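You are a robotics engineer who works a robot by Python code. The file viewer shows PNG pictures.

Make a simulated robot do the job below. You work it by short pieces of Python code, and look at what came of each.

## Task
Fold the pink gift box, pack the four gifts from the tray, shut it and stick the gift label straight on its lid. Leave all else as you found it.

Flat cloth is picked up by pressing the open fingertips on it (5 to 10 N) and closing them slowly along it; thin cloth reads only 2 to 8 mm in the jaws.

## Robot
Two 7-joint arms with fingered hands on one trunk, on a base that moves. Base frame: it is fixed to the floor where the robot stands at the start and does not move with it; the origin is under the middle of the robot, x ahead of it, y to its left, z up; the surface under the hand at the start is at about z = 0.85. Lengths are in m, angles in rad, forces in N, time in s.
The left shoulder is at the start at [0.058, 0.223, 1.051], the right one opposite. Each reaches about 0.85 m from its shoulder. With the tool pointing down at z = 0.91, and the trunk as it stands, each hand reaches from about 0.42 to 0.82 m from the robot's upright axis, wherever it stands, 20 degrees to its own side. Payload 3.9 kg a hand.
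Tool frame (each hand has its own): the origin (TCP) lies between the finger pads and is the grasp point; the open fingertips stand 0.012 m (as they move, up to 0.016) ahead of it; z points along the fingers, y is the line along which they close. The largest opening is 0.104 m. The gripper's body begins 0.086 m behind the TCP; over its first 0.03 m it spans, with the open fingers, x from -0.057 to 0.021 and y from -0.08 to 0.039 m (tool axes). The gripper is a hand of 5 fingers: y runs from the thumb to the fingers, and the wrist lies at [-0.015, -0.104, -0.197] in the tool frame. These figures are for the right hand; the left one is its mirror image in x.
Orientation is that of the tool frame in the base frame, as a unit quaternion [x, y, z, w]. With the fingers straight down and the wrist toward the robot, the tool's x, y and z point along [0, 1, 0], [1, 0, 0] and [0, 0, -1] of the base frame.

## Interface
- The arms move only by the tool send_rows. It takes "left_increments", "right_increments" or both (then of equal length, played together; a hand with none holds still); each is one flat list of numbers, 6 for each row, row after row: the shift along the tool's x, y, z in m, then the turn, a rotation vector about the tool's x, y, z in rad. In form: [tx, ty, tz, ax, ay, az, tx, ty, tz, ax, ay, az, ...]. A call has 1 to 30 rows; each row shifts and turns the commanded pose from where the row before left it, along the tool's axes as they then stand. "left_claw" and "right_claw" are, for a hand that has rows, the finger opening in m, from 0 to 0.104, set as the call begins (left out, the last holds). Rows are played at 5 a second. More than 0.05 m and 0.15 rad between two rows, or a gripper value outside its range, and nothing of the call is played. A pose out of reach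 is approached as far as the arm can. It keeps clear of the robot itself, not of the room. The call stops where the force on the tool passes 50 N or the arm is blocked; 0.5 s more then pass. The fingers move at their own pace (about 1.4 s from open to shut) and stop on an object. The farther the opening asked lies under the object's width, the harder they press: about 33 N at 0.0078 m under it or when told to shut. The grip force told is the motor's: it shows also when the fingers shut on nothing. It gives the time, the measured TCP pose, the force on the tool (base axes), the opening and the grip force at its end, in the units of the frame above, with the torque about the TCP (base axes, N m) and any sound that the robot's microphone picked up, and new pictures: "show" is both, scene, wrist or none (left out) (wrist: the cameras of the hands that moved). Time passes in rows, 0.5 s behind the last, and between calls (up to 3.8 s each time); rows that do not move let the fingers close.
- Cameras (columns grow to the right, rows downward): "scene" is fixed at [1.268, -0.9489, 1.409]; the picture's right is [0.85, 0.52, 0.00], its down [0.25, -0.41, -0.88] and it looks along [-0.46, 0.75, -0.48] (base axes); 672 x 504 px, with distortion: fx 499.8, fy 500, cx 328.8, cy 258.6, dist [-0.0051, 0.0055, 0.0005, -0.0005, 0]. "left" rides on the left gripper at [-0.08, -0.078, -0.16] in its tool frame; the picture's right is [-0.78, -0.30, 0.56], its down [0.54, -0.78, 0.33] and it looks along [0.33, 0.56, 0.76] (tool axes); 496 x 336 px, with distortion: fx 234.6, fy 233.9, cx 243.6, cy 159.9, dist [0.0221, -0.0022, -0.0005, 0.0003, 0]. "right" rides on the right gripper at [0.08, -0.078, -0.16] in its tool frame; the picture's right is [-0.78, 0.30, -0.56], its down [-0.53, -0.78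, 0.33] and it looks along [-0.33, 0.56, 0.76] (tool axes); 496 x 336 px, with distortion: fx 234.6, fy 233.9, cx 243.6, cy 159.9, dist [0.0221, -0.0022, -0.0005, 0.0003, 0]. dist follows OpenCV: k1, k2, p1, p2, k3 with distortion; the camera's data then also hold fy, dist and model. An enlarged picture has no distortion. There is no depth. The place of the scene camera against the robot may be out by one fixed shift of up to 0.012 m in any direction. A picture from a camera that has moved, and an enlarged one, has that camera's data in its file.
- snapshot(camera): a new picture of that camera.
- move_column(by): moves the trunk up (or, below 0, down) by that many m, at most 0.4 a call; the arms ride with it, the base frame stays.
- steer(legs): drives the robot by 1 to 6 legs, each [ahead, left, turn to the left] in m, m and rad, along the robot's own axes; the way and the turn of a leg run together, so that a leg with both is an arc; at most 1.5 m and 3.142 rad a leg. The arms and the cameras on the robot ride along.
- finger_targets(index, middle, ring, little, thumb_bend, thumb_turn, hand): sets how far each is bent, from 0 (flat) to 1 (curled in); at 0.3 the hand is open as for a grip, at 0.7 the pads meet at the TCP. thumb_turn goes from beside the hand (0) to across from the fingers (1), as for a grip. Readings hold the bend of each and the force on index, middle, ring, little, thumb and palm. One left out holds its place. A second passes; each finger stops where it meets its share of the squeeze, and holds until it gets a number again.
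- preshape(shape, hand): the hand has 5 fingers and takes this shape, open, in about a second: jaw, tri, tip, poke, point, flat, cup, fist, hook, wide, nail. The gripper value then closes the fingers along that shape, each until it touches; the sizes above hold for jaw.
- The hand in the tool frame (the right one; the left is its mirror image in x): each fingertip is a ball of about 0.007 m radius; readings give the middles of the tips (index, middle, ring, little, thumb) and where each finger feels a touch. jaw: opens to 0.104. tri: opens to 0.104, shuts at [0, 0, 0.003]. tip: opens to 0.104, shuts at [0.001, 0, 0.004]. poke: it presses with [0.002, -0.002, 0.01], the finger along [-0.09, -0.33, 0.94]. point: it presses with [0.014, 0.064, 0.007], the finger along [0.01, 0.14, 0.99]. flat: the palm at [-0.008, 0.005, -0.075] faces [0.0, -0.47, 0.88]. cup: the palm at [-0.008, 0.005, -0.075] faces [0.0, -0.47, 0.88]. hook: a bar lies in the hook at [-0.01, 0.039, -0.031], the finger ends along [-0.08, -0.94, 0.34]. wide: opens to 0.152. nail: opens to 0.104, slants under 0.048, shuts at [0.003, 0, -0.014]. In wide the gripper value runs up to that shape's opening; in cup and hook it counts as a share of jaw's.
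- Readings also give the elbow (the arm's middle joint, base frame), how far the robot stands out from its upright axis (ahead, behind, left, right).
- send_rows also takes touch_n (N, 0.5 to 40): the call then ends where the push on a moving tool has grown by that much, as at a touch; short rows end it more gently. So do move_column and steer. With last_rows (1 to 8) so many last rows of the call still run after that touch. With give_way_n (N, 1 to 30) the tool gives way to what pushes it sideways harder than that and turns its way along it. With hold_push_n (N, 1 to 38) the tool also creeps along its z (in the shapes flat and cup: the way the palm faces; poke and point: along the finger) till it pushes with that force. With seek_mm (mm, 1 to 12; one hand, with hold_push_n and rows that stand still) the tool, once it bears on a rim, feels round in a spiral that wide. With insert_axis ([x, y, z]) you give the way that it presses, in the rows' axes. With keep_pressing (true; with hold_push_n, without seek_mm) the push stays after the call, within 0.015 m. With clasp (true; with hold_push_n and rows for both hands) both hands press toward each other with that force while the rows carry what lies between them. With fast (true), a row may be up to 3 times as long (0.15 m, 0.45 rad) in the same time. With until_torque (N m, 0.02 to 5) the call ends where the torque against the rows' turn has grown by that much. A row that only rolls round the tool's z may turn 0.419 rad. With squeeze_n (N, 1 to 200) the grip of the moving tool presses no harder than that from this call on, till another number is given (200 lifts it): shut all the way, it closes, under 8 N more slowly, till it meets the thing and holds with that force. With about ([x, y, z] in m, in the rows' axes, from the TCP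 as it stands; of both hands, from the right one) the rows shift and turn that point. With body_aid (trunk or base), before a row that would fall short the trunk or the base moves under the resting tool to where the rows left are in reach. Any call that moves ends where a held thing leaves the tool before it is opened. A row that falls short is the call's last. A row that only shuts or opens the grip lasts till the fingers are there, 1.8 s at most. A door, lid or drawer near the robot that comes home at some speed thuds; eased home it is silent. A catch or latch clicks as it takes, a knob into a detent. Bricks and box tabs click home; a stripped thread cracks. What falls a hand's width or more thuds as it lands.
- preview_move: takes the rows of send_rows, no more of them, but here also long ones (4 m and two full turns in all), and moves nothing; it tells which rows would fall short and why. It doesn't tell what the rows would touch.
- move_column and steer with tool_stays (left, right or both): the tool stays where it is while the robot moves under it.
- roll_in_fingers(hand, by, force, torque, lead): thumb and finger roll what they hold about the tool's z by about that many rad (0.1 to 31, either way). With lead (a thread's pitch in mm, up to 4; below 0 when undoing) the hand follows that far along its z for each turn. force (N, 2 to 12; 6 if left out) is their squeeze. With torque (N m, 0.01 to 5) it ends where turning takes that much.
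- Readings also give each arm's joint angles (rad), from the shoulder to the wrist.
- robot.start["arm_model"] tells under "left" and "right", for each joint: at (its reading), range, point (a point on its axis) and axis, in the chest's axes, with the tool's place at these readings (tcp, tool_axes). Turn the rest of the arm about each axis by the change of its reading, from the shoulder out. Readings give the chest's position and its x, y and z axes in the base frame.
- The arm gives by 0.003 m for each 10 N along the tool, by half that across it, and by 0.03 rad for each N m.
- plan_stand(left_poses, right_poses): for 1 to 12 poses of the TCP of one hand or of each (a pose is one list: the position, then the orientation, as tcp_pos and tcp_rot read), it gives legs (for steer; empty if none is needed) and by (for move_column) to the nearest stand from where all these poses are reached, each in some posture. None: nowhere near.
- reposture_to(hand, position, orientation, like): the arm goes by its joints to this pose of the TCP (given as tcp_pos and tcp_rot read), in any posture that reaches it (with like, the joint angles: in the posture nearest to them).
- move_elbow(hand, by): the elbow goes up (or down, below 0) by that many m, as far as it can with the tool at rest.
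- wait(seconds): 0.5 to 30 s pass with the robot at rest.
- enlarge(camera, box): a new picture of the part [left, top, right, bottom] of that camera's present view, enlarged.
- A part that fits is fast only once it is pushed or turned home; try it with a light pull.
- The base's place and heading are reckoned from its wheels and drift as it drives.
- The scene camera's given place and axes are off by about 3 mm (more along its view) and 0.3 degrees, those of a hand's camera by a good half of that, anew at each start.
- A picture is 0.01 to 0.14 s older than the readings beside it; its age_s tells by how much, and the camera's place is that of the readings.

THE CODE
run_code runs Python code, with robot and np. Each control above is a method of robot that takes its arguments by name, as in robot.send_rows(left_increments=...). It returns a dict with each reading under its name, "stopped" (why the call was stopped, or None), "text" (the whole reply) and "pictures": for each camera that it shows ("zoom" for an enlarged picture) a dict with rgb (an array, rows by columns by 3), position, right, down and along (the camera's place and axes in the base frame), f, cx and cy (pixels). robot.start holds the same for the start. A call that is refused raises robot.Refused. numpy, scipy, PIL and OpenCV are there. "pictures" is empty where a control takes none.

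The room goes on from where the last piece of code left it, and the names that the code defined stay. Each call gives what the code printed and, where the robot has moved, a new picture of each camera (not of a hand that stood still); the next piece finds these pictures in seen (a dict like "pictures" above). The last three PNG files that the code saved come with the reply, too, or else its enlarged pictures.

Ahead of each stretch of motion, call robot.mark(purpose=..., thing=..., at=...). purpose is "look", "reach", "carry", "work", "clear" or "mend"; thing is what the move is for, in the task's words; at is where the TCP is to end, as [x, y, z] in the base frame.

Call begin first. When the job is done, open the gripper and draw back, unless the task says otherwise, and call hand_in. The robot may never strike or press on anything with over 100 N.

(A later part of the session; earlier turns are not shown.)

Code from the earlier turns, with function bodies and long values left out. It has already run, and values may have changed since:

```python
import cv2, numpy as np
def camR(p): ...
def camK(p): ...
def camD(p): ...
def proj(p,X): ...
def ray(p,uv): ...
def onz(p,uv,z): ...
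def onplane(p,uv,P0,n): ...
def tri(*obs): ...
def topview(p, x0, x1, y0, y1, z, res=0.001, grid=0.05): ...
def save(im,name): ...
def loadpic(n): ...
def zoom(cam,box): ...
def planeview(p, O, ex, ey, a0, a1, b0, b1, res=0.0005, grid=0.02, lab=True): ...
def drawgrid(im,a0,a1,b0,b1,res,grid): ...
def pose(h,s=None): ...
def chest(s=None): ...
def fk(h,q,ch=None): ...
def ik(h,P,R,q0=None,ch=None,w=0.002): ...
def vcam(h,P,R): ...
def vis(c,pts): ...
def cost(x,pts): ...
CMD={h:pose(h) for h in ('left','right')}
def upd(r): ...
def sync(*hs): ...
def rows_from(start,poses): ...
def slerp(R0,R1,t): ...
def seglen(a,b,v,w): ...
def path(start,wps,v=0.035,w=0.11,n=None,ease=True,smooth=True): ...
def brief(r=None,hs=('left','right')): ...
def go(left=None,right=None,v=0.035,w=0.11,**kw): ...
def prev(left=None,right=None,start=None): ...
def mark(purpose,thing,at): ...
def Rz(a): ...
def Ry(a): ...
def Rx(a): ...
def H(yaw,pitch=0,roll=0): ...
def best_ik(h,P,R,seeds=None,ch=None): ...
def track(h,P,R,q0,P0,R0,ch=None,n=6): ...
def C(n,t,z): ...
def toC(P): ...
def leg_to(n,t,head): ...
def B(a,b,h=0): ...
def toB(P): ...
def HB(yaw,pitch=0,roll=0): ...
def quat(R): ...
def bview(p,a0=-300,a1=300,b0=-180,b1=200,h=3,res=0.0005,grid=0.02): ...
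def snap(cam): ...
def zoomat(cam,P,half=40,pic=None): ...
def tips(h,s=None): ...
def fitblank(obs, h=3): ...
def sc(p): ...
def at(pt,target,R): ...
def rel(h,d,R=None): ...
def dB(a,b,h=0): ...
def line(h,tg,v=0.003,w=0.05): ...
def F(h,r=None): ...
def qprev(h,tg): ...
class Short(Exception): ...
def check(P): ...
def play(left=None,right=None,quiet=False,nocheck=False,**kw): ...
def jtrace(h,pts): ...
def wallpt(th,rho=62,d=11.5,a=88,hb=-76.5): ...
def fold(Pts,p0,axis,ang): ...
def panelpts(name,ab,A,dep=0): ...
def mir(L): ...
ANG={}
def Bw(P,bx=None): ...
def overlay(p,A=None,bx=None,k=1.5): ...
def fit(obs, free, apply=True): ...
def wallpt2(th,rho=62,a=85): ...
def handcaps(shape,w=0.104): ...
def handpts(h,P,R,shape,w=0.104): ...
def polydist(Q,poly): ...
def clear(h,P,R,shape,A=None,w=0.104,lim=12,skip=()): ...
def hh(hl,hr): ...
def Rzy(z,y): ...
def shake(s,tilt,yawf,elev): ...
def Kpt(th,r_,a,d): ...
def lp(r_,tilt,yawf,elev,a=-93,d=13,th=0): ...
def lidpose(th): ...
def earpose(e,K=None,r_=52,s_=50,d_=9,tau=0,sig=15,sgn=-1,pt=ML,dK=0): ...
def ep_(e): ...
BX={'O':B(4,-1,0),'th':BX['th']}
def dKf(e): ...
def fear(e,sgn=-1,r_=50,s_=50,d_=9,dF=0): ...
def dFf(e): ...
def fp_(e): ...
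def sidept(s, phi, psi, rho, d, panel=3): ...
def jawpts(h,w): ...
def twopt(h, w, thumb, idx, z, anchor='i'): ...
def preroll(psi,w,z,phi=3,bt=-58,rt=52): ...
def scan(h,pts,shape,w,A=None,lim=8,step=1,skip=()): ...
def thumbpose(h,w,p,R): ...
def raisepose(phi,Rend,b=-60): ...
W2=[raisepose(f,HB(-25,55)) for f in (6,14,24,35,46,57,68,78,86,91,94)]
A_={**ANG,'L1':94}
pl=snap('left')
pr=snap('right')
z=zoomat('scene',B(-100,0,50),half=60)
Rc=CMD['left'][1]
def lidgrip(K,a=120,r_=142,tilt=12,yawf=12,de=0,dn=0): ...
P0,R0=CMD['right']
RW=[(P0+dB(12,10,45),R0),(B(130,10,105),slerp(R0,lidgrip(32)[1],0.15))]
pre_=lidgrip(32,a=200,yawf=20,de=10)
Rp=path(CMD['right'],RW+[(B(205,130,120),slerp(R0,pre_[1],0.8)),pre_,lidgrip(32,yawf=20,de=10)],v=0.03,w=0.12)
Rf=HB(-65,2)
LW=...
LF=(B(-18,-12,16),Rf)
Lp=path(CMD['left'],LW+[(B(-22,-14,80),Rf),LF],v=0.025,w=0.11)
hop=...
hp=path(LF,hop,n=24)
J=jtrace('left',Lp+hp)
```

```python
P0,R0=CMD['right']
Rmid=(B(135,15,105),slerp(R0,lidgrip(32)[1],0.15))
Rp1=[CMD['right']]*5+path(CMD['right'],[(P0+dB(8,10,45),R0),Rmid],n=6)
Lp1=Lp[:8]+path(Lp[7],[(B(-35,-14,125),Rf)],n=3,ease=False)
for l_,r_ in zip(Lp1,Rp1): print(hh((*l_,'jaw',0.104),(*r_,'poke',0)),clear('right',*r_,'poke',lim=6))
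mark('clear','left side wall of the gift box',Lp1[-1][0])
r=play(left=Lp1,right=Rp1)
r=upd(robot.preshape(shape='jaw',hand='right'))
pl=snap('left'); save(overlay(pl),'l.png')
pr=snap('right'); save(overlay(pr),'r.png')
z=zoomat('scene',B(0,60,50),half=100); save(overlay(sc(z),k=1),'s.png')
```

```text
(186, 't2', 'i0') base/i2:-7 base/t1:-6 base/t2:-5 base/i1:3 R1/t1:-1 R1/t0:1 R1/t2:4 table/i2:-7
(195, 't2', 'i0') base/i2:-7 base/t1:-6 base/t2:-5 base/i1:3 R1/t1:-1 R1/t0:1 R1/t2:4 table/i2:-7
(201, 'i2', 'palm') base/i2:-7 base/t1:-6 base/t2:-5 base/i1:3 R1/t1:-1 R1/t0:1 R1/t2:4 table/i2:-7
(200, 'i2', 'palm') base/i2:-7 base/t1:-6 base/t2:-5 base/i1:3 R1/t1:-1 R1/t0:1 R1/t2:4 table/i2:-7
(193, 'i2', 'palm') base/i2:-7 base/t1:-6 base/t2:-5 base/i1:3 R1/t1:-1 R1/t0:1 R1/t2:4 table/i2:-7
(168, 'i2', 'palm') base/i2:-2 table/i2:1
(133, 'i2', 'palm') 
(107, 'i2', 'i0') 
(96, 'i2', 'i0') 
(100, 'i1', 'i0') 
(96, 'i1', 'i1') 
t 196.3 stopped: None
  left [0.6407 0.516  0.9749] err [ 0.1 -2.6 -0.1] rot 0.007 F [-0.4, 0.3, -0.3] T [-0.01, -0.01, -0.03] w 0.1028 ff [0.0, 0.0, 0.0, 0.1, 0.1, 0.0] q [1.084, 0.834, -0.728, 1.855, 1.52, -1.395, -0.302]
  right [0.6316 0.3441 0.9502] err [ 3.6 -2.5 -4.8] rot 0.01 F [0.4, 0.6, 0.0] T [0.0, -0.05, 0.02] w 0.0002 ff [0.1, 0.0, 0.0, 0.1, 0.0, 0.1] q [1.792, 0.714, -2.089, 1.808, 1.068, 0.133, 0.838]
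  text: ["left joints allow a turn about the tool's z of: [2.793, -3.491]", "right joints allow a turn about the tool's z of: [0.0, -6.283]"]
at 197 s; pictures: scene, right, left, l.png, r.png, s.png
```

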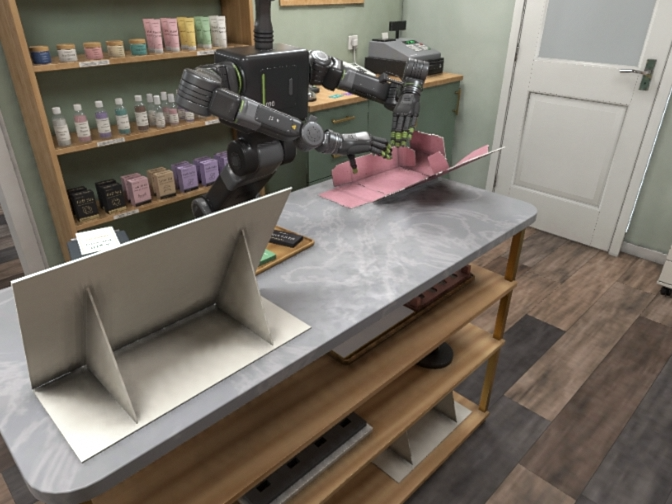

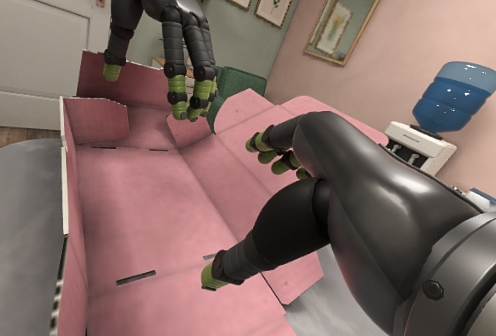

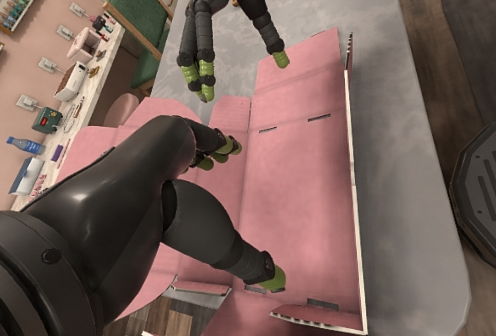

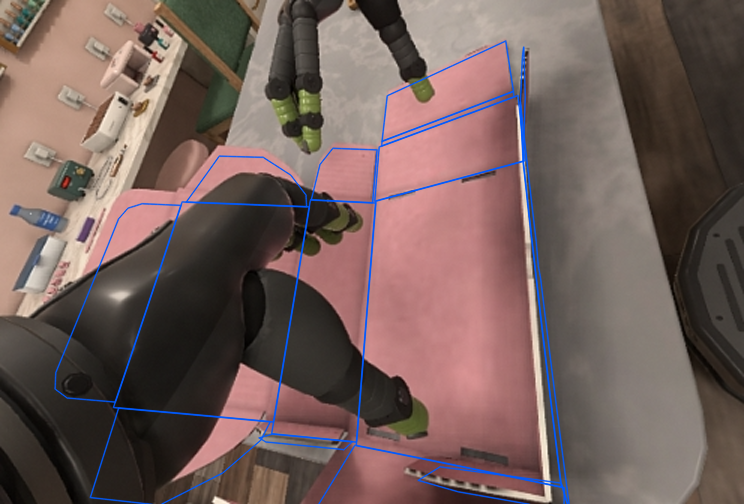

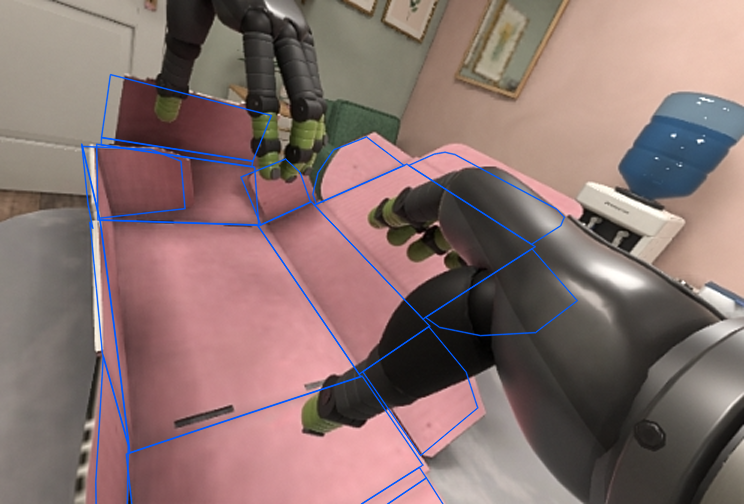

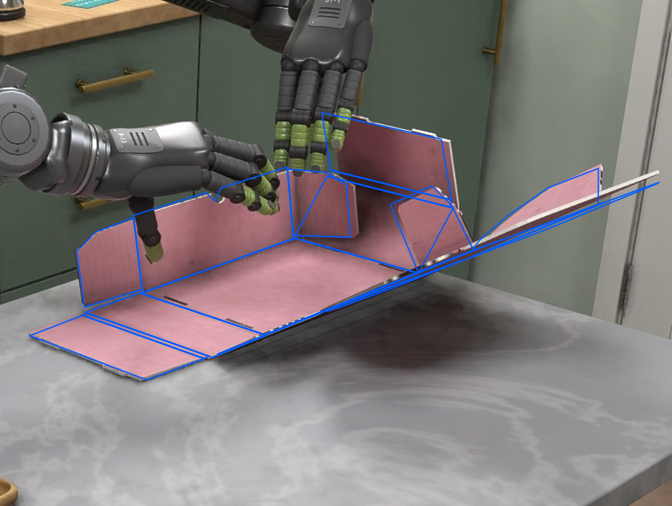

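```python
z1=sc(zoomat('scene',B(0,220,100),half=55)); save(overlay(z1,k=1),'a.png')
z2=sc(zoomat('scene',B(-130,0,70),half=40)); save(overlay(z2,k=1),'b.png')
save(cv2.resize(pr['rgb'],None,fx=2,fy=2,interpolation=cv2.INTER_CUBIC),'c.png')
```

```text
at 197 s; pictures: a.png, b.png, c.png
```

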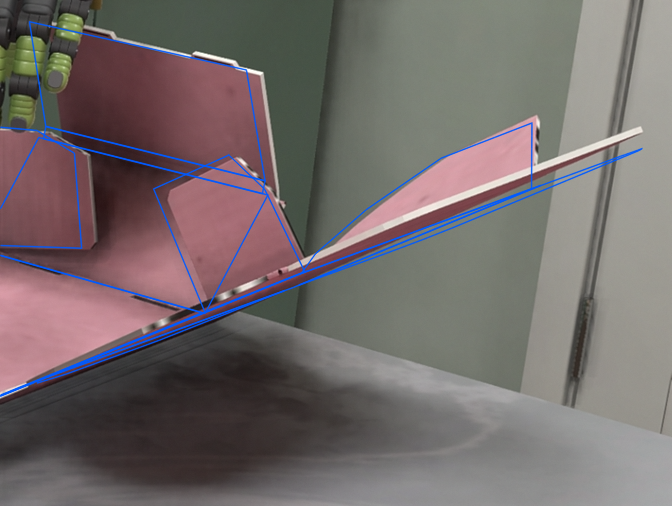

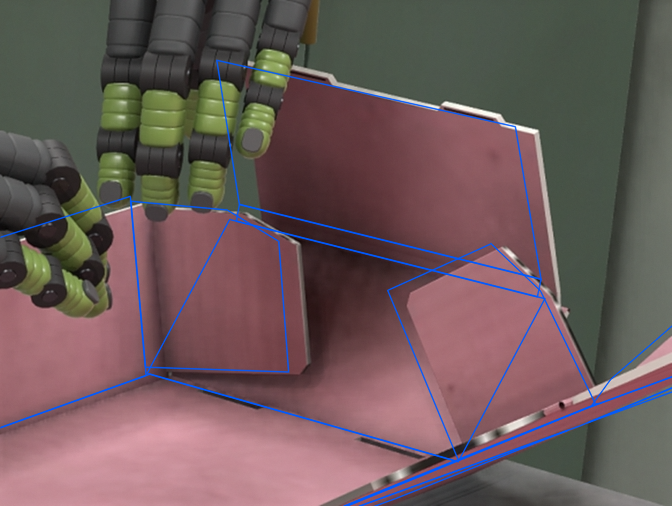

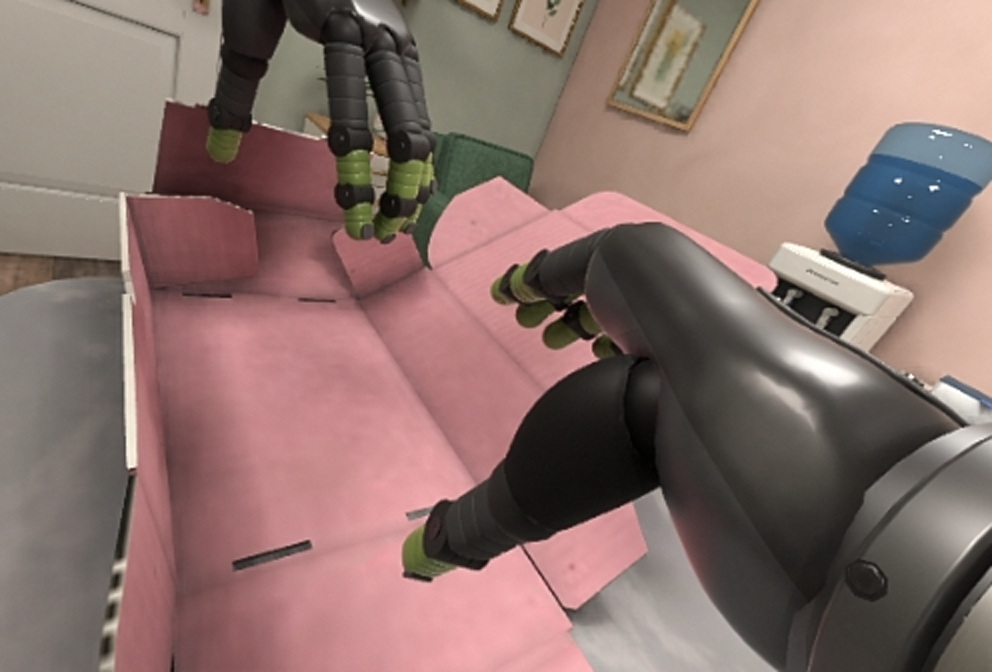

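```python
h2=lambda u,v:((u+0.5)/2-0.5,(v+0.5)/2-0.5)
obs=[(pr,h2(207,295),'base',(-112.7,-40.7)),(pr,h2(317,300),'base',(-112.7,40.7)),(pr,h2(272,556),'base',(112.7,-40.7)),
(pr,h2(122,195),'F',(-116,-151),1.5),(pr,h2(130,468),'F',(116,-151),1.5),(pr,h2(166,101),'L3',(-270.5,-72),1.5),(pr,h2(499,177),'dL',(-172,271)),(pr,h2(572,611),'eKR',(188,80)),(pr,h2(647,552),'eKR',(188,133)),
(z2,(537,131),'L3',(-270.5,72),1.5),(z2,(562,310),'L1',(-193,78),1.5),(z1,(640,130),'tuck',(86,366),1.5),(z1,(537,117),'dL',(-172,271),0),(z2,(305,370),'eFL',(-188,-80),0),(z2,(403,293),'eKL',(-188,80),0)]
A,bx=fit(obs,['F','K','lid','dL','L1','L3','eFL','eKL','pose'])
print(ANG,BX)
K0=ANG['K']
Rf=HB(-65,2); LF=(B(-18,-12,10.5-9),Rf)
pre_=lidgrip(K0,a=195,yawf=20,de=8)
Rp2=path(CMD['right'],[(B(208,135,122),slerp(CMD['right'][1],pre_[1],0.8)),pre_],v=0.03,w=0.125)
Lp2=path(CMD['left'],[(B(-20,-13,70),Rf),(B(-18,-12,20),Rf)],n=10)+[(B(-18,-12,h_),Rf) for h_ in (16,12,9,6,4)]
print(len(Rp2),len(Lp2))
scan('right',Rp2,'jaw',lambda i:max(0.05,0.104-0.015*i),step=2); scan('left',Lp2,'jaw',lambda i:max(0.02,0.104-0.015*i),step=2)
print([hh((*l_,'jaw',0.1),(*r_,'jaw',0.1)) for l_,r_ in zip(Lp2[::3],Rp2[::3])])
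```

```text
fit {'F': 71.6, 'K': 28.6, 'lid': 6.4, 'dL': 32.0, 'L1': 50.2, 'L3': 33.3, 'eFL': 94.4, 'eKL': 103.3} [-3.7 16.6  2.5] res [ 3.9  0.9 19.4  5.9 12.7  2.3 14.1 17.2 17.3  1.7  6.3 64.3  7.1  5.2  5. ]
{'F': np.float64(71.5572703896283), 'eFR': np.float64(-5.853758700472016), 'eFL': np.float64(94.35778399971221), 'K': np.float64(28.621258826184164), 'dL': np.float64(32.036194847206836), 'lid': np.float64(6.4014851839491635), 'eKL': np.float64(103.31249950872144), 'L1': np.float64(50.19460343263303), 'L2': 32, 'L3': np.float64(33.287431224396634)} {'O': array([0.6629, 0.4809, 0.85  ]), 'th': np.float64(-11.39576606108312)}
19 15
0 [142.  -6. 106.] [ 1.77  0.74 -2.04  1.82  0.99  0.1   0.93  0.02] 
2 [163.   3. 112.] [ 1.75  0.79 -2.01  1.82  0.96  0.07  1.16  0.02] 
4 [181.  19. 116.] [ 1.74  0.82 -2.01  1.79  0.99  0.04  1.36  0.02] 
6 [194.  38. 119.] [ 1.76  0.82 -2.02  1.75  1.07  0.01  1.52  0.03] 
8 [204.  61. 121.] [ 1.79  0.78 -2.06  1.69  1.24 -0.01  1.62  0.06] 
10 [209.  86. 122.] [ 1.61  0.79 -1.79  1.62  1.49 -0.22  1.49  0.  ] 
12 [211. 112. 122.] [ 1.54  0.75 -1.67  1.53  1.49 -0.35  1.68  0.  ] 
14 [207. 138. 122.] [ 1.51  0.68 -1.6   1.43  1.51 -0.47  1.86  0.  ] 
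16 [200. 175.  94.] [ 1.45  0.55 -1.53  1.22  1.59 -0.54  1.94  0.  ] 
18 [195. 201.  70.] [ 1.4   0.44 -1.47  1.02  1.65 -0.6   1.93  0.  ] 
0 [-31. -28. 121.] [ 1.12  0.85 -0.78  1.84  1.53 -1.36 -0.31  0.  ] 
2 [-25. -19.  99.] [ 1.12  0.85 -0.87  1.81  1.51 -1.28 -0.31  0.  ] 
4 [-20. -13.  74.] [ 1.1   0.84 -0.92  1.8   1.47 -1.22 -0.31  0.  ] 
6 [-19. -12.  49.] [ 1.07  0.85 -0.95  1.79  1.45 -1.16 -0.32  0.  ] 
8 [-18. -12.  24.] [ 1.03  0.84 -0.98  1.77  1.43 -1.11 -0.35  0.  ] 
10 [-18. -12.  16.] [ 1.02  0.84 -0.99  1.76  1.42 -1.09 -0.36  0.  ] base/t2:2 base/m2:3 base/i2:3 base/r2:7 table/t2:5
12 [-18. -12.   9.] [ 1.02  0.84 -1.    1.76  1.42 -1.07 -0.36  0.  ] base/t2:-5 base/m2:-4 base/i2:-4 base/r2:0 table/t2:-2
14 [-18. -12.   4.] [ 1.01  0.84 -1.01  1.75  1.42 -1.06 -0.37  0.  ] base/t2:-10 base/m2:-7 base/i2:-7 base/r2:-5 base/m1:8 base/i1:8 table/t2:-7
[(69, 'i1', 'i2'), (108, 'i0', 'i2'), (145, 'i0', 't2'), (155, 'i0', 't2'), (170, 'i0', 't2')]
at 197 s; pictures: none, as the robot has not moved
```

```python
obs[11]=(z1,(640,130),'tuck',(-86,366),1.5)
A,bx=fit(obs,['F','K','lid','dL','L1','L3','eFL','eKL','pose'])
print({k:round(float(v),1) for k,v in ANG.items()},BX,toC(BX['O']))
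save(overlay(pr),'r.png'); save(overlay(pl),'l.png'); save(overlay(z1,k=1),'a.png')
```

```text
fit {'F': 76.9, 'K': 33.9, 'lid': -0.2, 'dL': 27.2, 'L1': 47.9, 'L3': 31.5, 'eFL': 88.3, 'eKL': 90.5} [  4.2 -10.4  -4.1] res [3.3 2.9 2.  1.1 0.4 0.6 2.9 3.2 2.1 0.4 1.5 1.1 1.9 0.4 1.4]
{'F': 76.9, 'eFR': -5.9, 'eFL': 88.3, 'K': 33.9, 'dL': 27.2, 'lid': -0.2, 'eKL': 90.5, 'L1': 47.9, 'L2': 32.0, 'L3': 31.5} {'O': array([0.6519, 0.4789, 0.85  ]), 'th': np.float64(-15.493054782806391)} [0.5123 0.6259 0.85  ]
at 197 s; pictures: r.png, l.png, a.png
```

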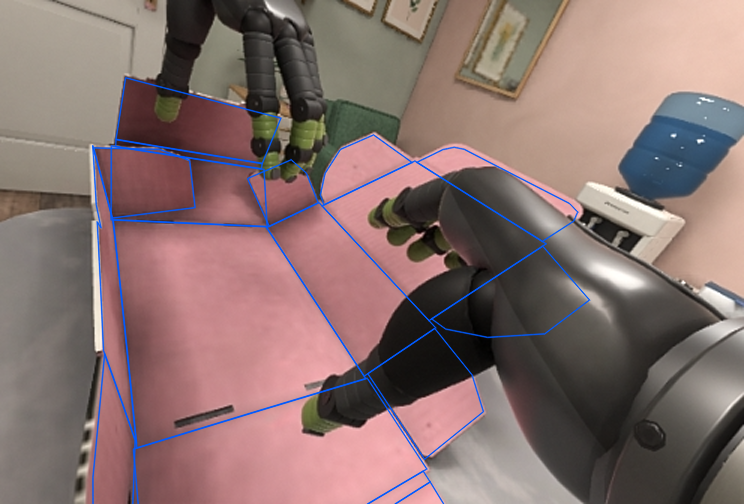

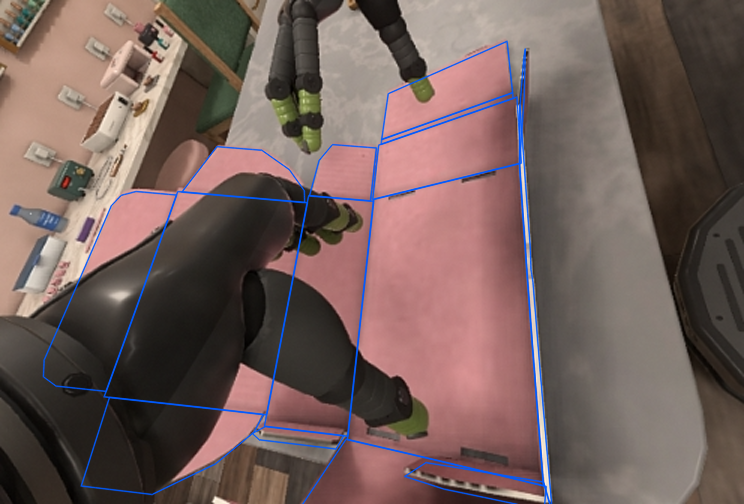

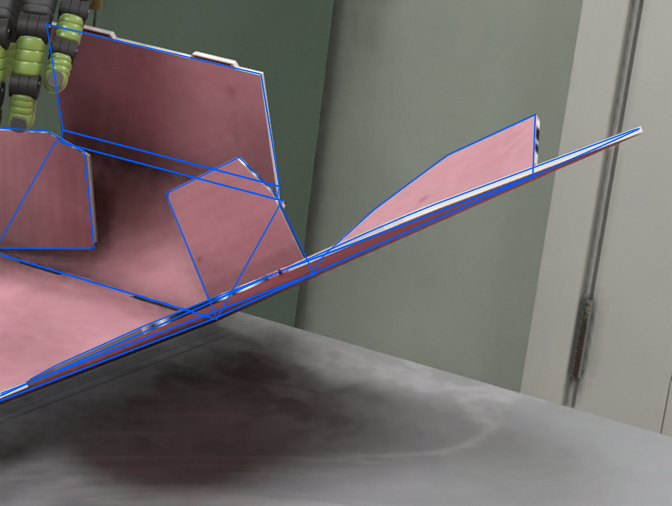

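```python
K0=ANG['K']; Rf=HB(-63,2)
def lg(K,a=120,r_=142): return lidgrip(K,a=a,r_=r_,yawf=np.interp(K,[32,85],[18,0]),de=np.interp(K,[32,60],[8,3]))
pre_=lg(K0,a=190,r_=138)
Rp2=path(CMD['right'],[(B(208,130,122),slerp(CMD['right'][1],pre_[1],0.8)),pre_,lg(K0)],v=0.03,w=0.125)
Lp2=path(CMD['left'],[(B(-20,-13,70),Rf),(B(-18,-12,20),Rf)],n=10)+[(B(-18,-12,h_),Rf) for h_ in (16,12,9,6,4)]
print([clear('right',*p,'jaw',None,0.05,lim=6) for p in Rp2[6:]])
mark('reach','floor and lid of the gift box',Rp2[-1][0])
r=play(left=Lp2,right=Rp2,left_claw=0.02,right_claw=0.05)
print([np.round(toB(p),1) for p in tips('left')]); print([np.round(toB(p),1) for p in tips('right')])
pl=snap('left'); save(overlay(pl),'l.png')
pr=snap('right'); save(overlay(pr),'r.png')
z=zoomat('scene',B(60,120,60),half=80); save(overlay(sc(z),k=1),'s.png')
```

```text
['', '', '', '', '', '', '', '', '', '', '', '', '', '', '']
t 202.7 stopped: None
  left [0.6446 0.4982 0.8647] err [-0.5 -1.2 10.7] rot 0.004 F [-0.7, 1.7, 20.4] T [0.44, 0.17, 0.03] w 0.0204 ff [0.0, 0.1, 0.0, 0.1, 21.2, 0.0] q [0.906, 0.792, -0.824, 1.796, 1.367, -1.194, -0.386]
  right [0.8092 0.3097 0.9266] err [ 2.1 -1.6 -4.2] rot 0.01 F [-0.3, -0.2, -1.4] T [0.01, -0.04, -0.01] w 0.0498 ff [0.0, 0.0, 0.1, 0.0, 0.1, 0.0] q [1.386, 0.419, -1.478, 1.223, 1.222, -0.571, 2.342]
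  text: ["left joints allow a turn about the tool's z of: [2.793, -1.745]", "right joints allow a turn about the tool's z of: [1.047, -1.92]"]
[array([ 0.9, -9.6, 10.8]), array([-5.9,  5.7, 11.4]), array([-13.3,  21.5,  15.3]), array([-18.8,  34.6,  27.3]), array([-33. , -21.3,  11. ])]
[array([129.5, 220.7,  56.8]), array([128.5, 209.4,  45. ]), array([129.8, 196. ,  35.2]), array([140.7, 181.3,  26.5]), array([106.8, 176.7, 100.6])]
at 203 s; pictures: scene, right, left, l.png, r.png, s.png
```

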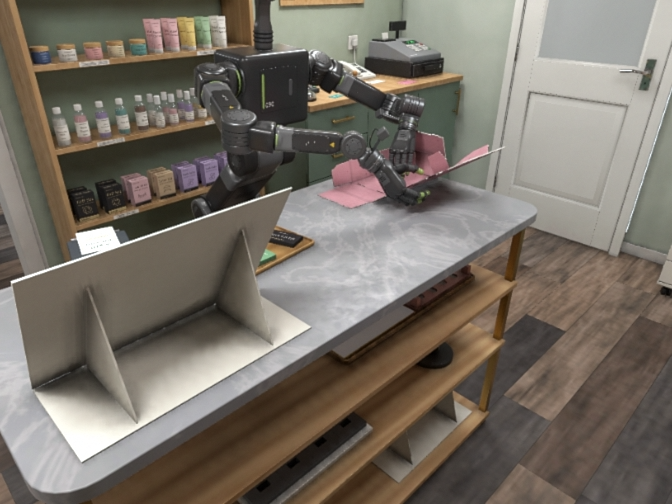

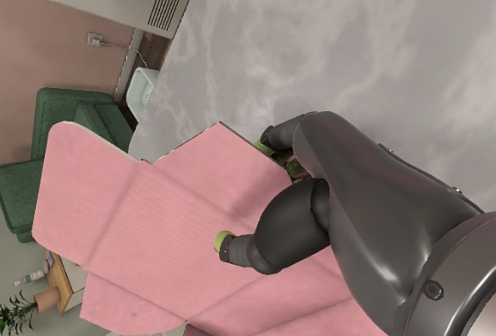

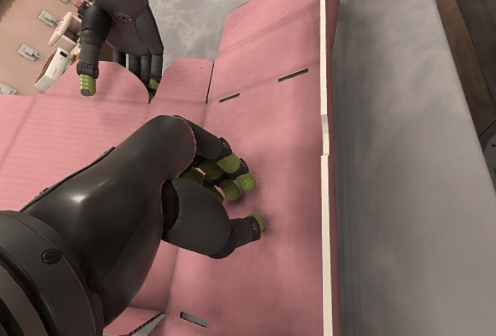

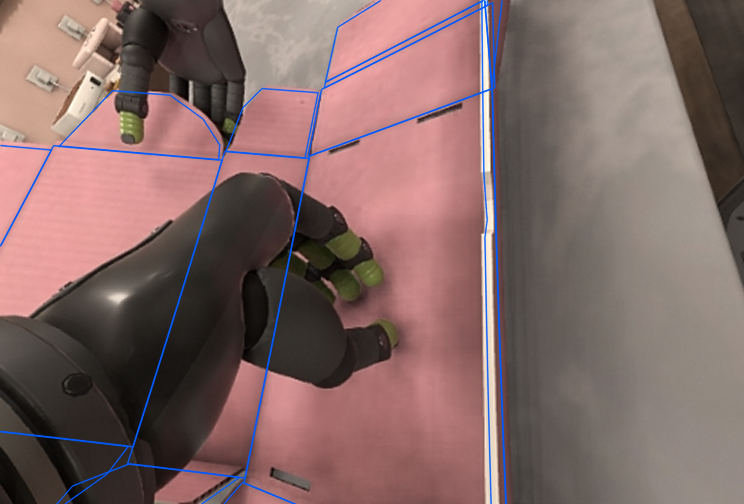

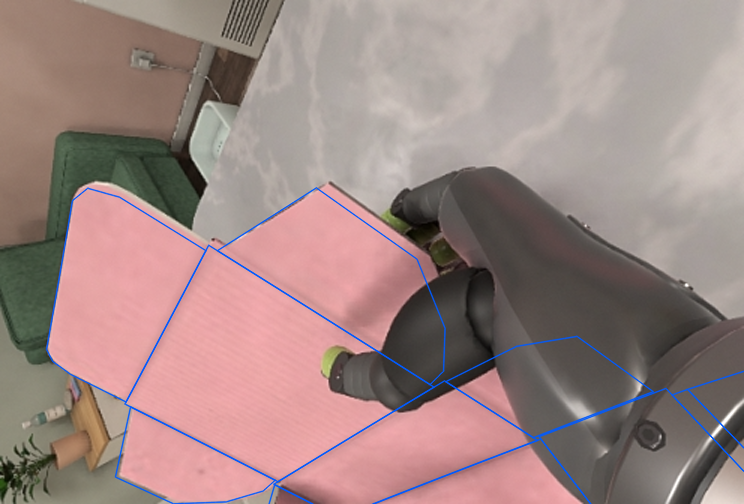

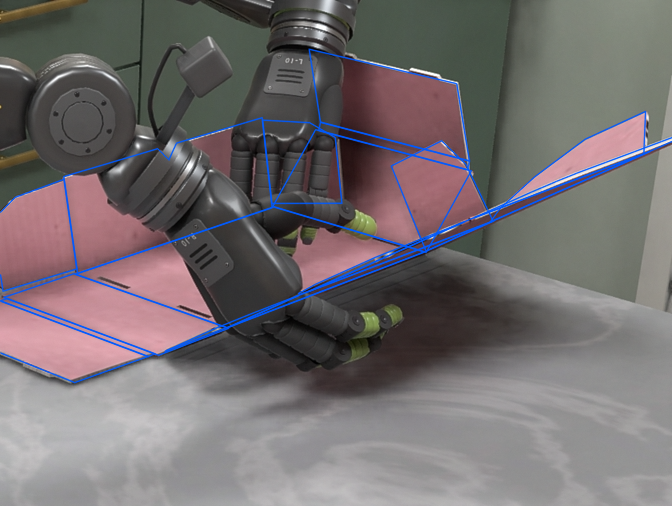

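```python
Ks=[34,34.3,35,37,40.5,45,50,55.5,61,66.5,72,76.5,80,82]
Rp3=[lg(k) for k in Ks]
rr=np.array(rows_from(CMD['right'],Rp3)).reshape(-1,6); print(np.linalg.norm(rr[:,3:],axis=1).max())
print(hh((*pose('left'),'jaw',0.02),(*Rp3[-1],'jaw',0.0)), clear('left',*pose('left'),'jaw',{'K':85},0.02,lim=15))
mark('work','back wall of the gift box',Rp3[-1][0])
try: r=play(right=Rp3,right_claw=0.0,squeeze_n=22)
except Short as e: print(e)
brief(hs=['left']); print(F('right'),F('left'))
ANG['K']=82
print([np.round(toB(p),1) for p in tips('right')])
pl=snap('left'); save(overlay(pl),'l.png')
pr=snap('right'); save(overlay(pr),'r.png')
z=zoomat('scene',B(0,60,130),half=110); save(overlay(sc(z),k=1),'s.png')
```

```text
0.1041846044000744
(125, 'palm', 't2') base/t2:0 base/i2:2 base/m2:2 base/r2:6 table/t2:3
t 206.0 stopped: None
  right [0.7153 0.3349 0.9909] err [ 2.7 -2.6 -1.2] rot 0.005 F [1.4, -0.4, 2.2] T [0.1, -0.11, -0.04] w 0.0001 ff [12.3, 5.4, 2.9, 0.2, 19.7, 0.0] q [1.297, 0.681, -1.452, 1.635, 0.742, -0.161, 2.079]
  text: ["right joints allow a turn about the tool's z of: [2.443, -1.92]"]
t 206.0 stopped: None
  left [0.6444 0.498  0.8644] err [-0.7 -1.4 10.4] rot 0.004 F [-1.4, 2.2, 20.3] T [0.41, 0.17, -0.02] w 0.0221 ff [0.0, 0.0, 0.0, 0.0, 19.9, 0.1] q [0.904, 0.792, -0.826, 1.794, 1.365, -1.192, -0.387]
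  text: ["right joints allow a turn about the tool's z of: [2.443, -1.92]"]
[0.  1.5 2.2] [-1.7 -1.9 20.3]
[array([116.9, 103.2, 146.3]), array([120.1, 100.9, 129. ]), array([127.3,  98.3, 113.1]), array([143.7,  96.6, 101.7]), array([118.4,  91.3, 141.2])]
at 206 s; pictures: scene, right, l.png, r.png, s.png
```

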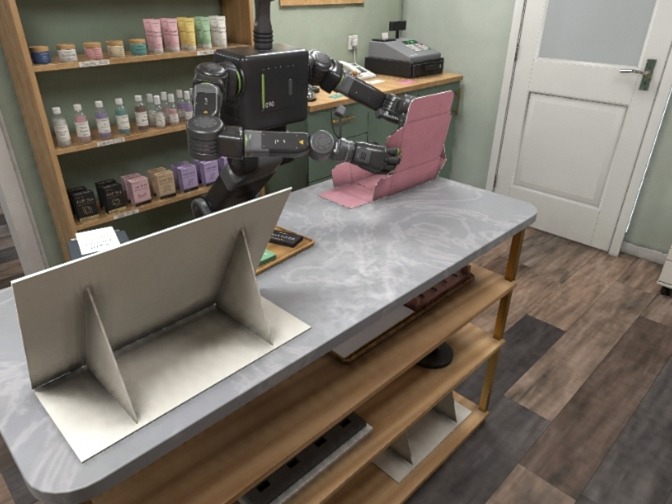

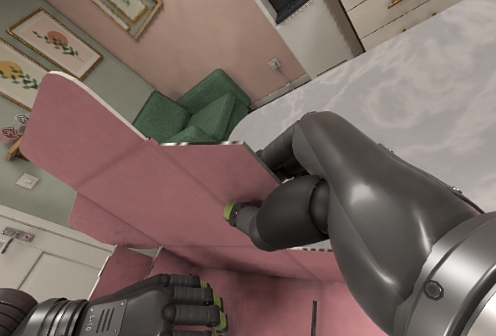

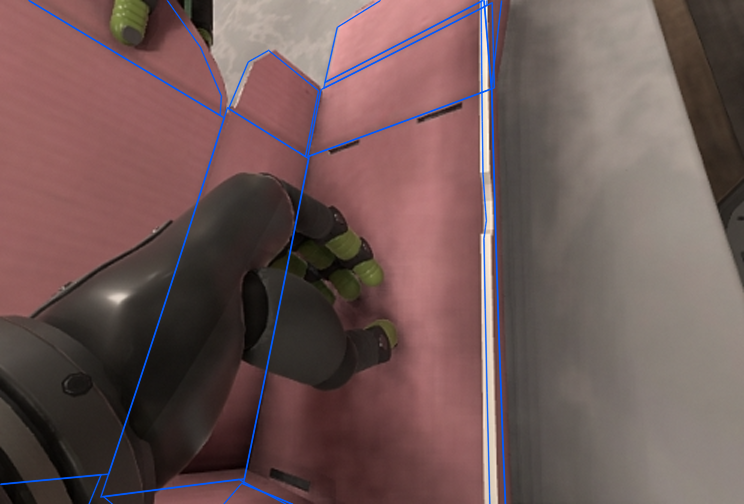

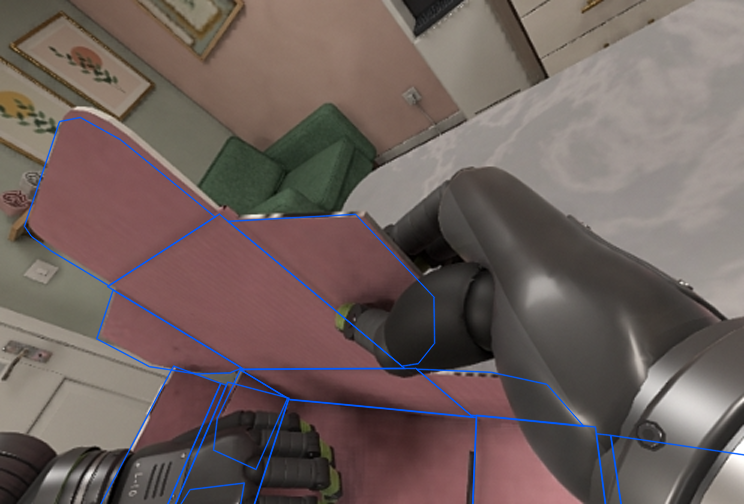

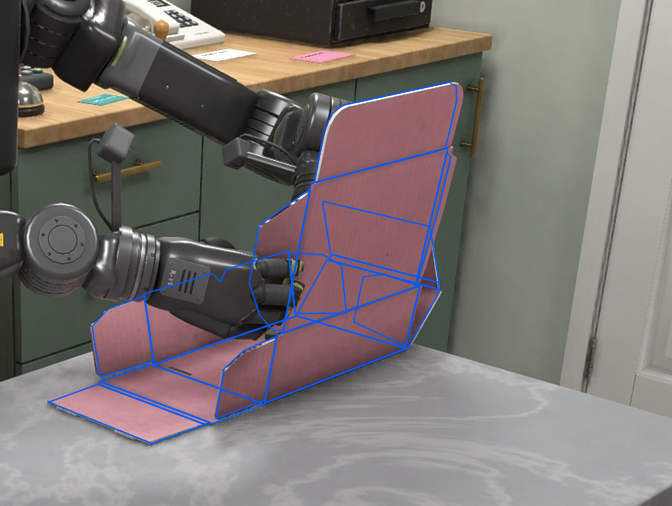

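```python
def rollpose(h,s,phi,psi,w,rt=60,b=-8,zb=0.0,dt=11.5,di=10):
    T_=sidept(s,phi,0,rt,dt,1); D=w*1000+15
    rr=np.arange(12,72,0.5); P=[sidept(s,phi,psi,r_,di) for r_ in rr]
    d=np.array([np.linalg.norm(p-T_)-D for p in P]); i=int(np.argmin(np.abs(d)+1e-3*(72-rr)))
    v=P[i]-T_; v/=np.linalg.norm(v); zz=np.array([v[1],-v[0]])*(-s)
    R=Rzy((zz[0],zb,zz[1]),(v[0],0,v[1]))
    return thumbpose(h,w,(T_[0],b,T_[1]),R),rr[i],np.degrees(np.arctan2(v[1],-s*v[0]))
seqR=[(48,66,0.062,60),(56,68,0.062,60),(66,70,0.062,60),(76,73,0.062,60),(84,78,0.062,60),(88,90,0.062,60),(89,105,0.062,58),(89,120,0.05,56),(89,135,0.05,54),(89,150,0.036,50),(89,165,0.024,45),(90,180,0.012,40)]
RP=[rollpose('left',-1,f,p,w_,rt,zb=0.15) for f,p,w_,rt in seqR]
Rw=RP[0][0][1]; R0=CMD['left'][1]
hop=[thumbpose('left',0.062,(-55,-22,60),R0),thumbpose('left',0.062,(-80,-20,125),slerp(R0,Rw,0.12)),thumbpose('left',0.062,(-145,-16,150),slerp(R0,Rw,0.35)),thumbpose('left',0.062,(-195,-12,110),slerp(R0,Rw,0.65)),thumbpose('left',0.062,(-198,-10,52),slerp(R0,Rw,0.92)),thumbpose('left',0.062,(-178,-8,35),Rw)]
Lp=path(CMD['left'],hop,v=0.032,w=0.125)
scan('left',Lp,'jaw',0.062,lim=10)
J=jtrace('left',Lp+[p[0] for p in RP])[len(Lp):]
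for (f,p,w_,rt),q,j in zip(seqR,RP,J): print(f,p,q[1],round(q[2]),j.round(2),clear('left',*q[0],'jaw',{'L1':f,'L2':p/2,'L3':p/2},w_,lim=5))
print(check({'left':Lp+[p[0] for p in RP]}))
```

```text
0 [-18. -11.  14.] [ 0.91  0.79 -0.84  1.77  1.38 -1.19 -0.41  0.  ] base/t2:-1 base/m2:2 base/i2:2 base/r2:6 table/t2:2
1 [-19.  -7.  42.] [ 0.98  0.79 -0.84  1.77  1.41 -1.23 -0.38  0.  ] 
2 [-21.  -4.  71.] [ 1.04  0.8  -0.84  1.77  1.46 -1.26 -0.36  0.  ] 
3 [-28.  -3. 102.] [ 1.07  0.84 -0.8   1.77  1.56 -1.26 -0.4   0.  ] 
4 [-41.  -4. 130.] [ 1.08  0.88 -0.75  1.76  1.66 -1.25 -0.45  0.  ] 
5 [-58.  -4. 149.] [ 1.04  0.93 -0.67  1.73  1.78 -1.23 -0.56  0.  ] 
6 [-85.  -4. 165.] [ 0.97  0.96 -0.56  1.67  1.92 -1.24 -0.7   0.  ] 
7 [-112.   -4.  174.] [ 0.87  0.97 -0.42  1.59  2.03 -1.28 -0.83  0.01] 
8 [-132.   -4.  173.] [ 0.77  0.93 -0.28  1.51  2.11 -1.35 -0.95  0.01] 
9 [-152.   -5.  166.] [ 0.7   0.86 -0.15  1.41  2.15 -1.43 -1.05  0.01] 
10 [-168.   -5.  155.] [ 0.66  0.8  -0.06  1.31  2.2  -1.52 -1.15  0.01] 
11 [-179.   -6.  144.] [ 0.64  0.74  0.    1.2   2.25 -1.59 -1.24  0.01] 
12 [-186.   -8.  131.] [ 0.64  0.69  0.03  1.08  2.3  -1.67 -1.33  0.02] 
13 [-191.   -9.  114.] [ 0.65  0.65  0.03  0.93  2.37 -1.76 -1.43  0.04] 
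14 [-194.   -9.   96.] [ 0.7   0.62 -0.01  0.75  2.44 -1.86 -1.53  0.1 ] 
15 [-186.   -9.   80.] [ 0.74  0.57 -0.05  0.6   2.49 -1.95 -1.62  0.2 ] 
16 [-179.   -9.   74.] [ 0.75  0.54 -0.06  0.55  2.5  -1.97 -1.65  0.25] L3/i2:7 L3/m2:9
48 66 51.5 83 [ 0.7   0.53 -0.02  0.65  2.49 -1.92 -1.62  0.14] L1/t2:1 L3/i2:1 L3/m2:3
56 68 51.5 73 [ 0.66  0.57 -0.04  0.85  2.42 -1.81 -1.58  0.05] L1/t2:1 L3/i2:1 L3/m2:3
66 70 52.0 62 [ 0.63  0.64 -0.09  1.05  2.32 -1.7  -1.53  0.02] L1/t2:1 L3/i2:1 L3/m2:3
76 73 52.0 50 [ 0.65  0.7  -0.17  1.22  2.22 -1.59 -1.46  0.01] L1/t2:1 L3/i2:1 L3/m2:3
84 78 52.5 38 [ 0.69  0.77 -0.27  1.36  2.1  -1.51 -1.38  0.  ] L1/t2:1 L3/i2:1 L3/m2:3
88 90 54.5 25 [ 0.78  0.83 -0.42  1.48  1.96 -1.45 -1.27  0.  ] L1/t2:0 L3/i2:1 L3/m2:3
89 105 58.0 13 [ 0.89  0.86 -0.58  1.57  1.82 -1.43 -1.17  0.  ] eFL/t2:4 L1/t2:-1 L3/i2:1 L3/m2:3
89 120 48.5 7 [ 0.95  0.89 -0.68  1.59  1.78 -1.42 -1.14  0.  ] eFL/t2:3 L1/t2:-1 L3/i2:1 L3/m2:3
89 135 55.5 -7 [ 1.1   0.88 -0.87  1.66  1.61 -1.45 -1.01  0.  ] eFL/t2:2 L1/t2:-2 L1/t1:4 L2/t2:4 L2/t1:5 L3/i2:1 L3/m2:3
89 150 46.5 -9 [ 1.14  0.9  -0.95  1.66  1.61 -1.42 -1.01  0.  ] eFL/t2:1 L1/t2:-2 L1/t1:4 L2/t1:5 L3/i2:0 L3/m2:2
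89 165 40.5 -8 [ 1.16  0.93 -0.99  1.64  1.65 -1.38 -1.05  0.  ] eFL/t2:1 L1/t2:-2 L3/i2:0 L3/m2:1 L3/r2:4
90 180 34.5 0 [ 1.1   0.97 -0.95  1.59  1.79 -1.32 -1.16  0.  ] eFL/t2:0 eKL/l2:4 L1/t2:-1 L2/l2:2 L3/l2:-3 L3/r2:-1 L3/m2:-1 L3/i2:-1
None
at 206 s; pictures: scene
```

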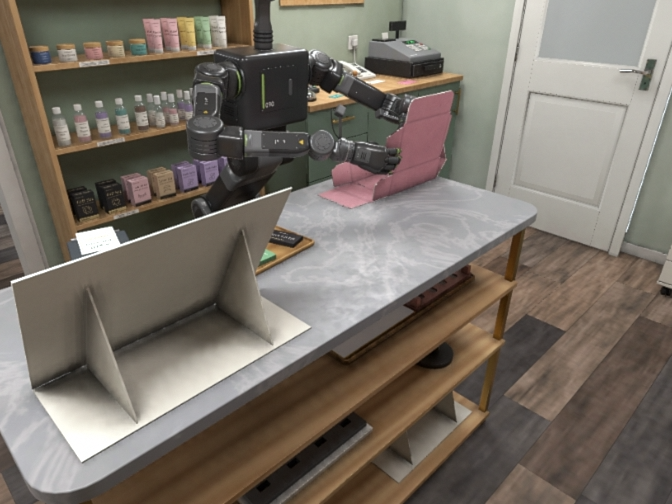

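```python
def RPs(seq,b=-8): return [rollpose('left',-1,f,p,w_,rt,b=b,zb=np.interp(f+p,[114,180,240],[0.55,0.2,0.05])) for f,p,w_,rt in seq]
RP=RPs(seqR)
Rw=RP[0][0][1]
hop=[thumbpose('left',0.062,(-55,-22,60),R0),thumbpose('left',0.062,(-80,-20,125),slerp(R0,Rw,0.12)),thumbpose('left',0.062,(-145,-18,150),slerp(R0,Rw,0.35)),thumbpose('left',0.062,(-195,-16,110),slerp(R0,Rw,0.65)),thumbpose('left',0.062,(-198,-14,52),slerp(R0,Rw,0.92)),thumbpose('left',0.062,(-180,-10,35),Rw)]
Lp=[CMD['left']]*2+path(CMD['left'],hop,v=0.032,w=0.125)
print(jtrace('left',Lp)[-4:].round(2)); print([clear('left',*p,'jaw',None,0.062,lim=8) for p in Lp[3:]])
tg=rel('right',dB(0,-1,-6))
Rp=path(CMD['right'],[tg],n=2,ease=False)
mark('reach','left side wall of the gift box',Lp[-1][0])
try: r=play(left=Lp,right=Rp,left_claw=0.062)
except Short as e: print(e)
print(F('right'),F('left'))
print([np.round(toB(p),1) for p in tips('left')])
pl=snap('left'); save(overlay(pl),'l.png')
pr=snap('right'); save(overlay(pr),'r.png')
z=zoomat('scene',B(0,60,130),half=110); save(overlay(sc(z),k=1),'s.png')
```

```text
[[ 0.4   0.54  0.36  1.32  2.18 -1.5  -1.37  0.01]
 [ 0.4   0.47  0.4   1.21  2.23 -1.58 -1.47  0.01]
 [ 0.41  0.41  0.41  1.11  2.27 -1.64 -1.57  0.02]
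 [ 0.42  0.38  0.42  1.08  2.29 -1.66 -1.6   0.02]]
['', '', '', '', '', '', '', '', '', '', '', '', '', '', 'L3/i2:6']
t 211.1 stopped: None
  left [0.6868 0.6565 0.9235] err [-0.9  0.7 -0.8] rot 0.006 F [0.2, 0.5, 0.7] T [0.02, -0.02, 0.01] w 0.0617 ff [0.1, 0.1, 0.0, 0.0, 0.0, 0.0] q [0.36, 0.487, 0.239, 1.107, 2.485, -1.56, -1.681]
  right [0.7146 0.3343 0.9885] err [ 3.  -3.5  2.4] rot 0.012 F [3.2, -2.1, 12.9] T [0.12, -0.09, -0.03] w 0.0001 ff [12.0, 4.6, 5.9, 0.0, 21.2, 0.1] q [1.283, 0.681, -1.44, 1.634, 0.735, -0.15, 2.075]
  text: ["left joints allow a turn about the tool's z of: [1.396, -2.094]", "right joints allow a turn about the tool's z of: [2.443, -1.92]"]
[ 1.2  3.6 12.9] [-0.5  0.1  0.7]
[array([-169.3,  -17. ,  110.5]), array([-177.9,   -2. ,  112.1]), array([-188.8,   10.5,  113.4]), array([-206.1,   18. ,  117.7]), array([-182.5,  -12.3,   34.5])]
at 211 s; pictures: scene, left, l.png, r.png, s.png
```

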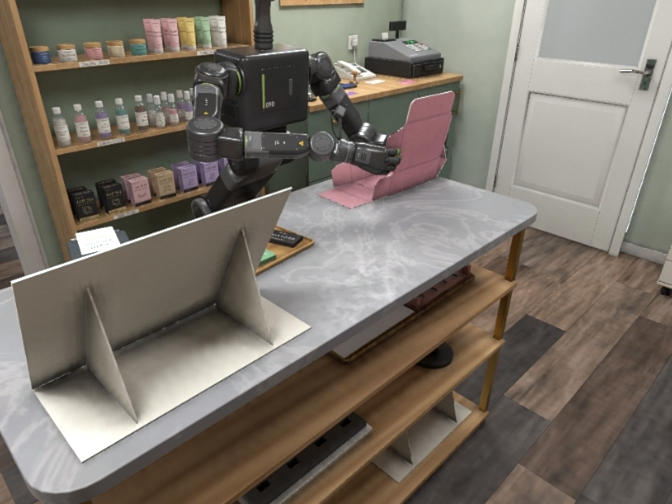

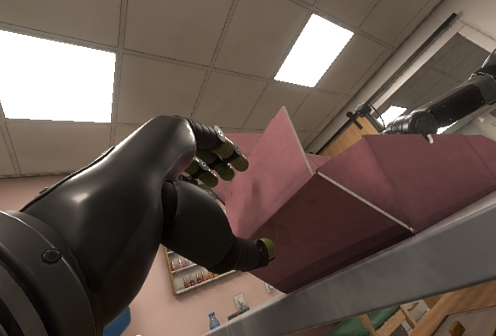

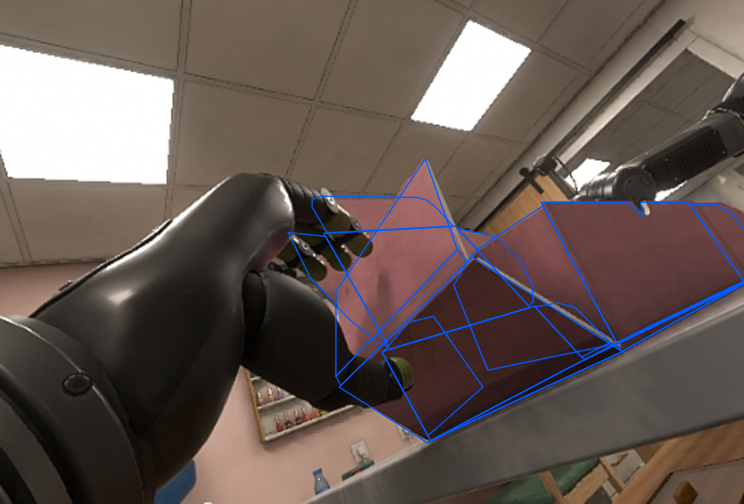

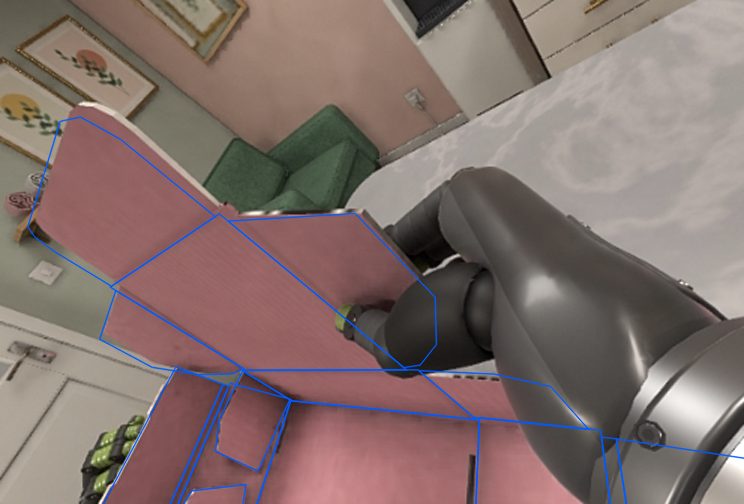

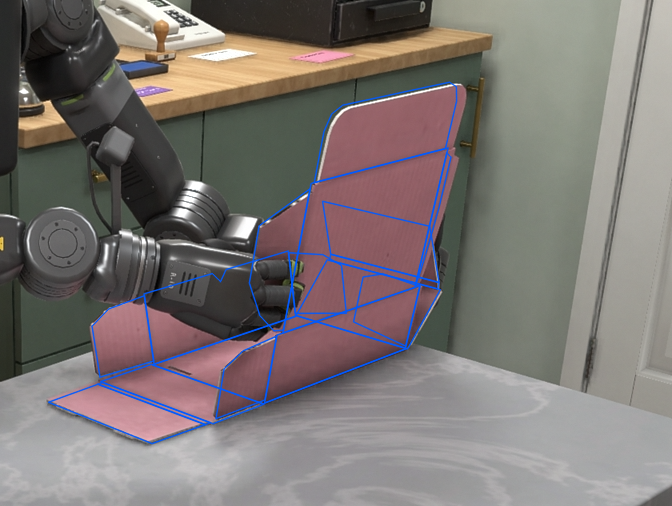

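```python
Lp=path(CMD['left'],[p[0] for p in RP[:6]],v=0.016,w=0.11)
print(len(Lp))
mark('work','left side wall of the gift box',Lp[-1][0])
try: r=play(left=Lp)
except Short as e: print(e)
brief(hs=['right']); print(F('right'),F('left'))
print([np.round(toB(p),1) for p in tips('left')])
ANG.update(L1=88,L2=45,L3=45)
pl=snap('left'); save(overlay(pl),'l.png')
pr=snap('right'); save(overlay(pr),'r.png')
z=zoomat('scene',B(0,60,130),half=110); save(overlay(sc(z),k=1),'s.png')
```

```text
13
t 214.3 stopped: None
  left [0.6683 0.576  0.9349] err [-1.2 -0.6  1.1] rot 0.005 F [1.4, -0.1, 3.0] T [-0.1, 0.05, 0.02] w 0.0648 ff [2.6, 0.1, 0.0, 0.1, 0.0, 0.1] q [0.691, 0.775, -0.265, 1.553, 1.869, -1.478, -1.253]
  text: ["left joints allow a turn about the tool's z of: [2.094, -3.665]"]
t 214.3 stopped: None
  right [0.7147 0.3343 0.9885] err [ 3.1 -3.5  2.4] rot 0.012 F [2.9, -2.0, 12.5] T [0.05, -0.06, -0.05] w 0.0001 ff [12.6, 4.9, 5.5, 0.0, 21.9, 0.0] q [1.285, 0.681, -1.442, 1.635, 0.737, -0.152, 2.075]
  text: ["left joints allow a turn about the tool's z of: [2.094, -3.665]"]
[ 1.2  3.3 12.5] [-0.3  1.4  3. ]
[array([-59.5, -15. ,  96.5]), array([-62.2,   1.5,  99.7]), array([-65. ,  16.6, 105.9]), array([-69.1,  29.1, 120.3]), array([-132.1,   -9.3,   65.8])]
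at 214 s; pictures: scene, left, l.png, r.png, s.png
```

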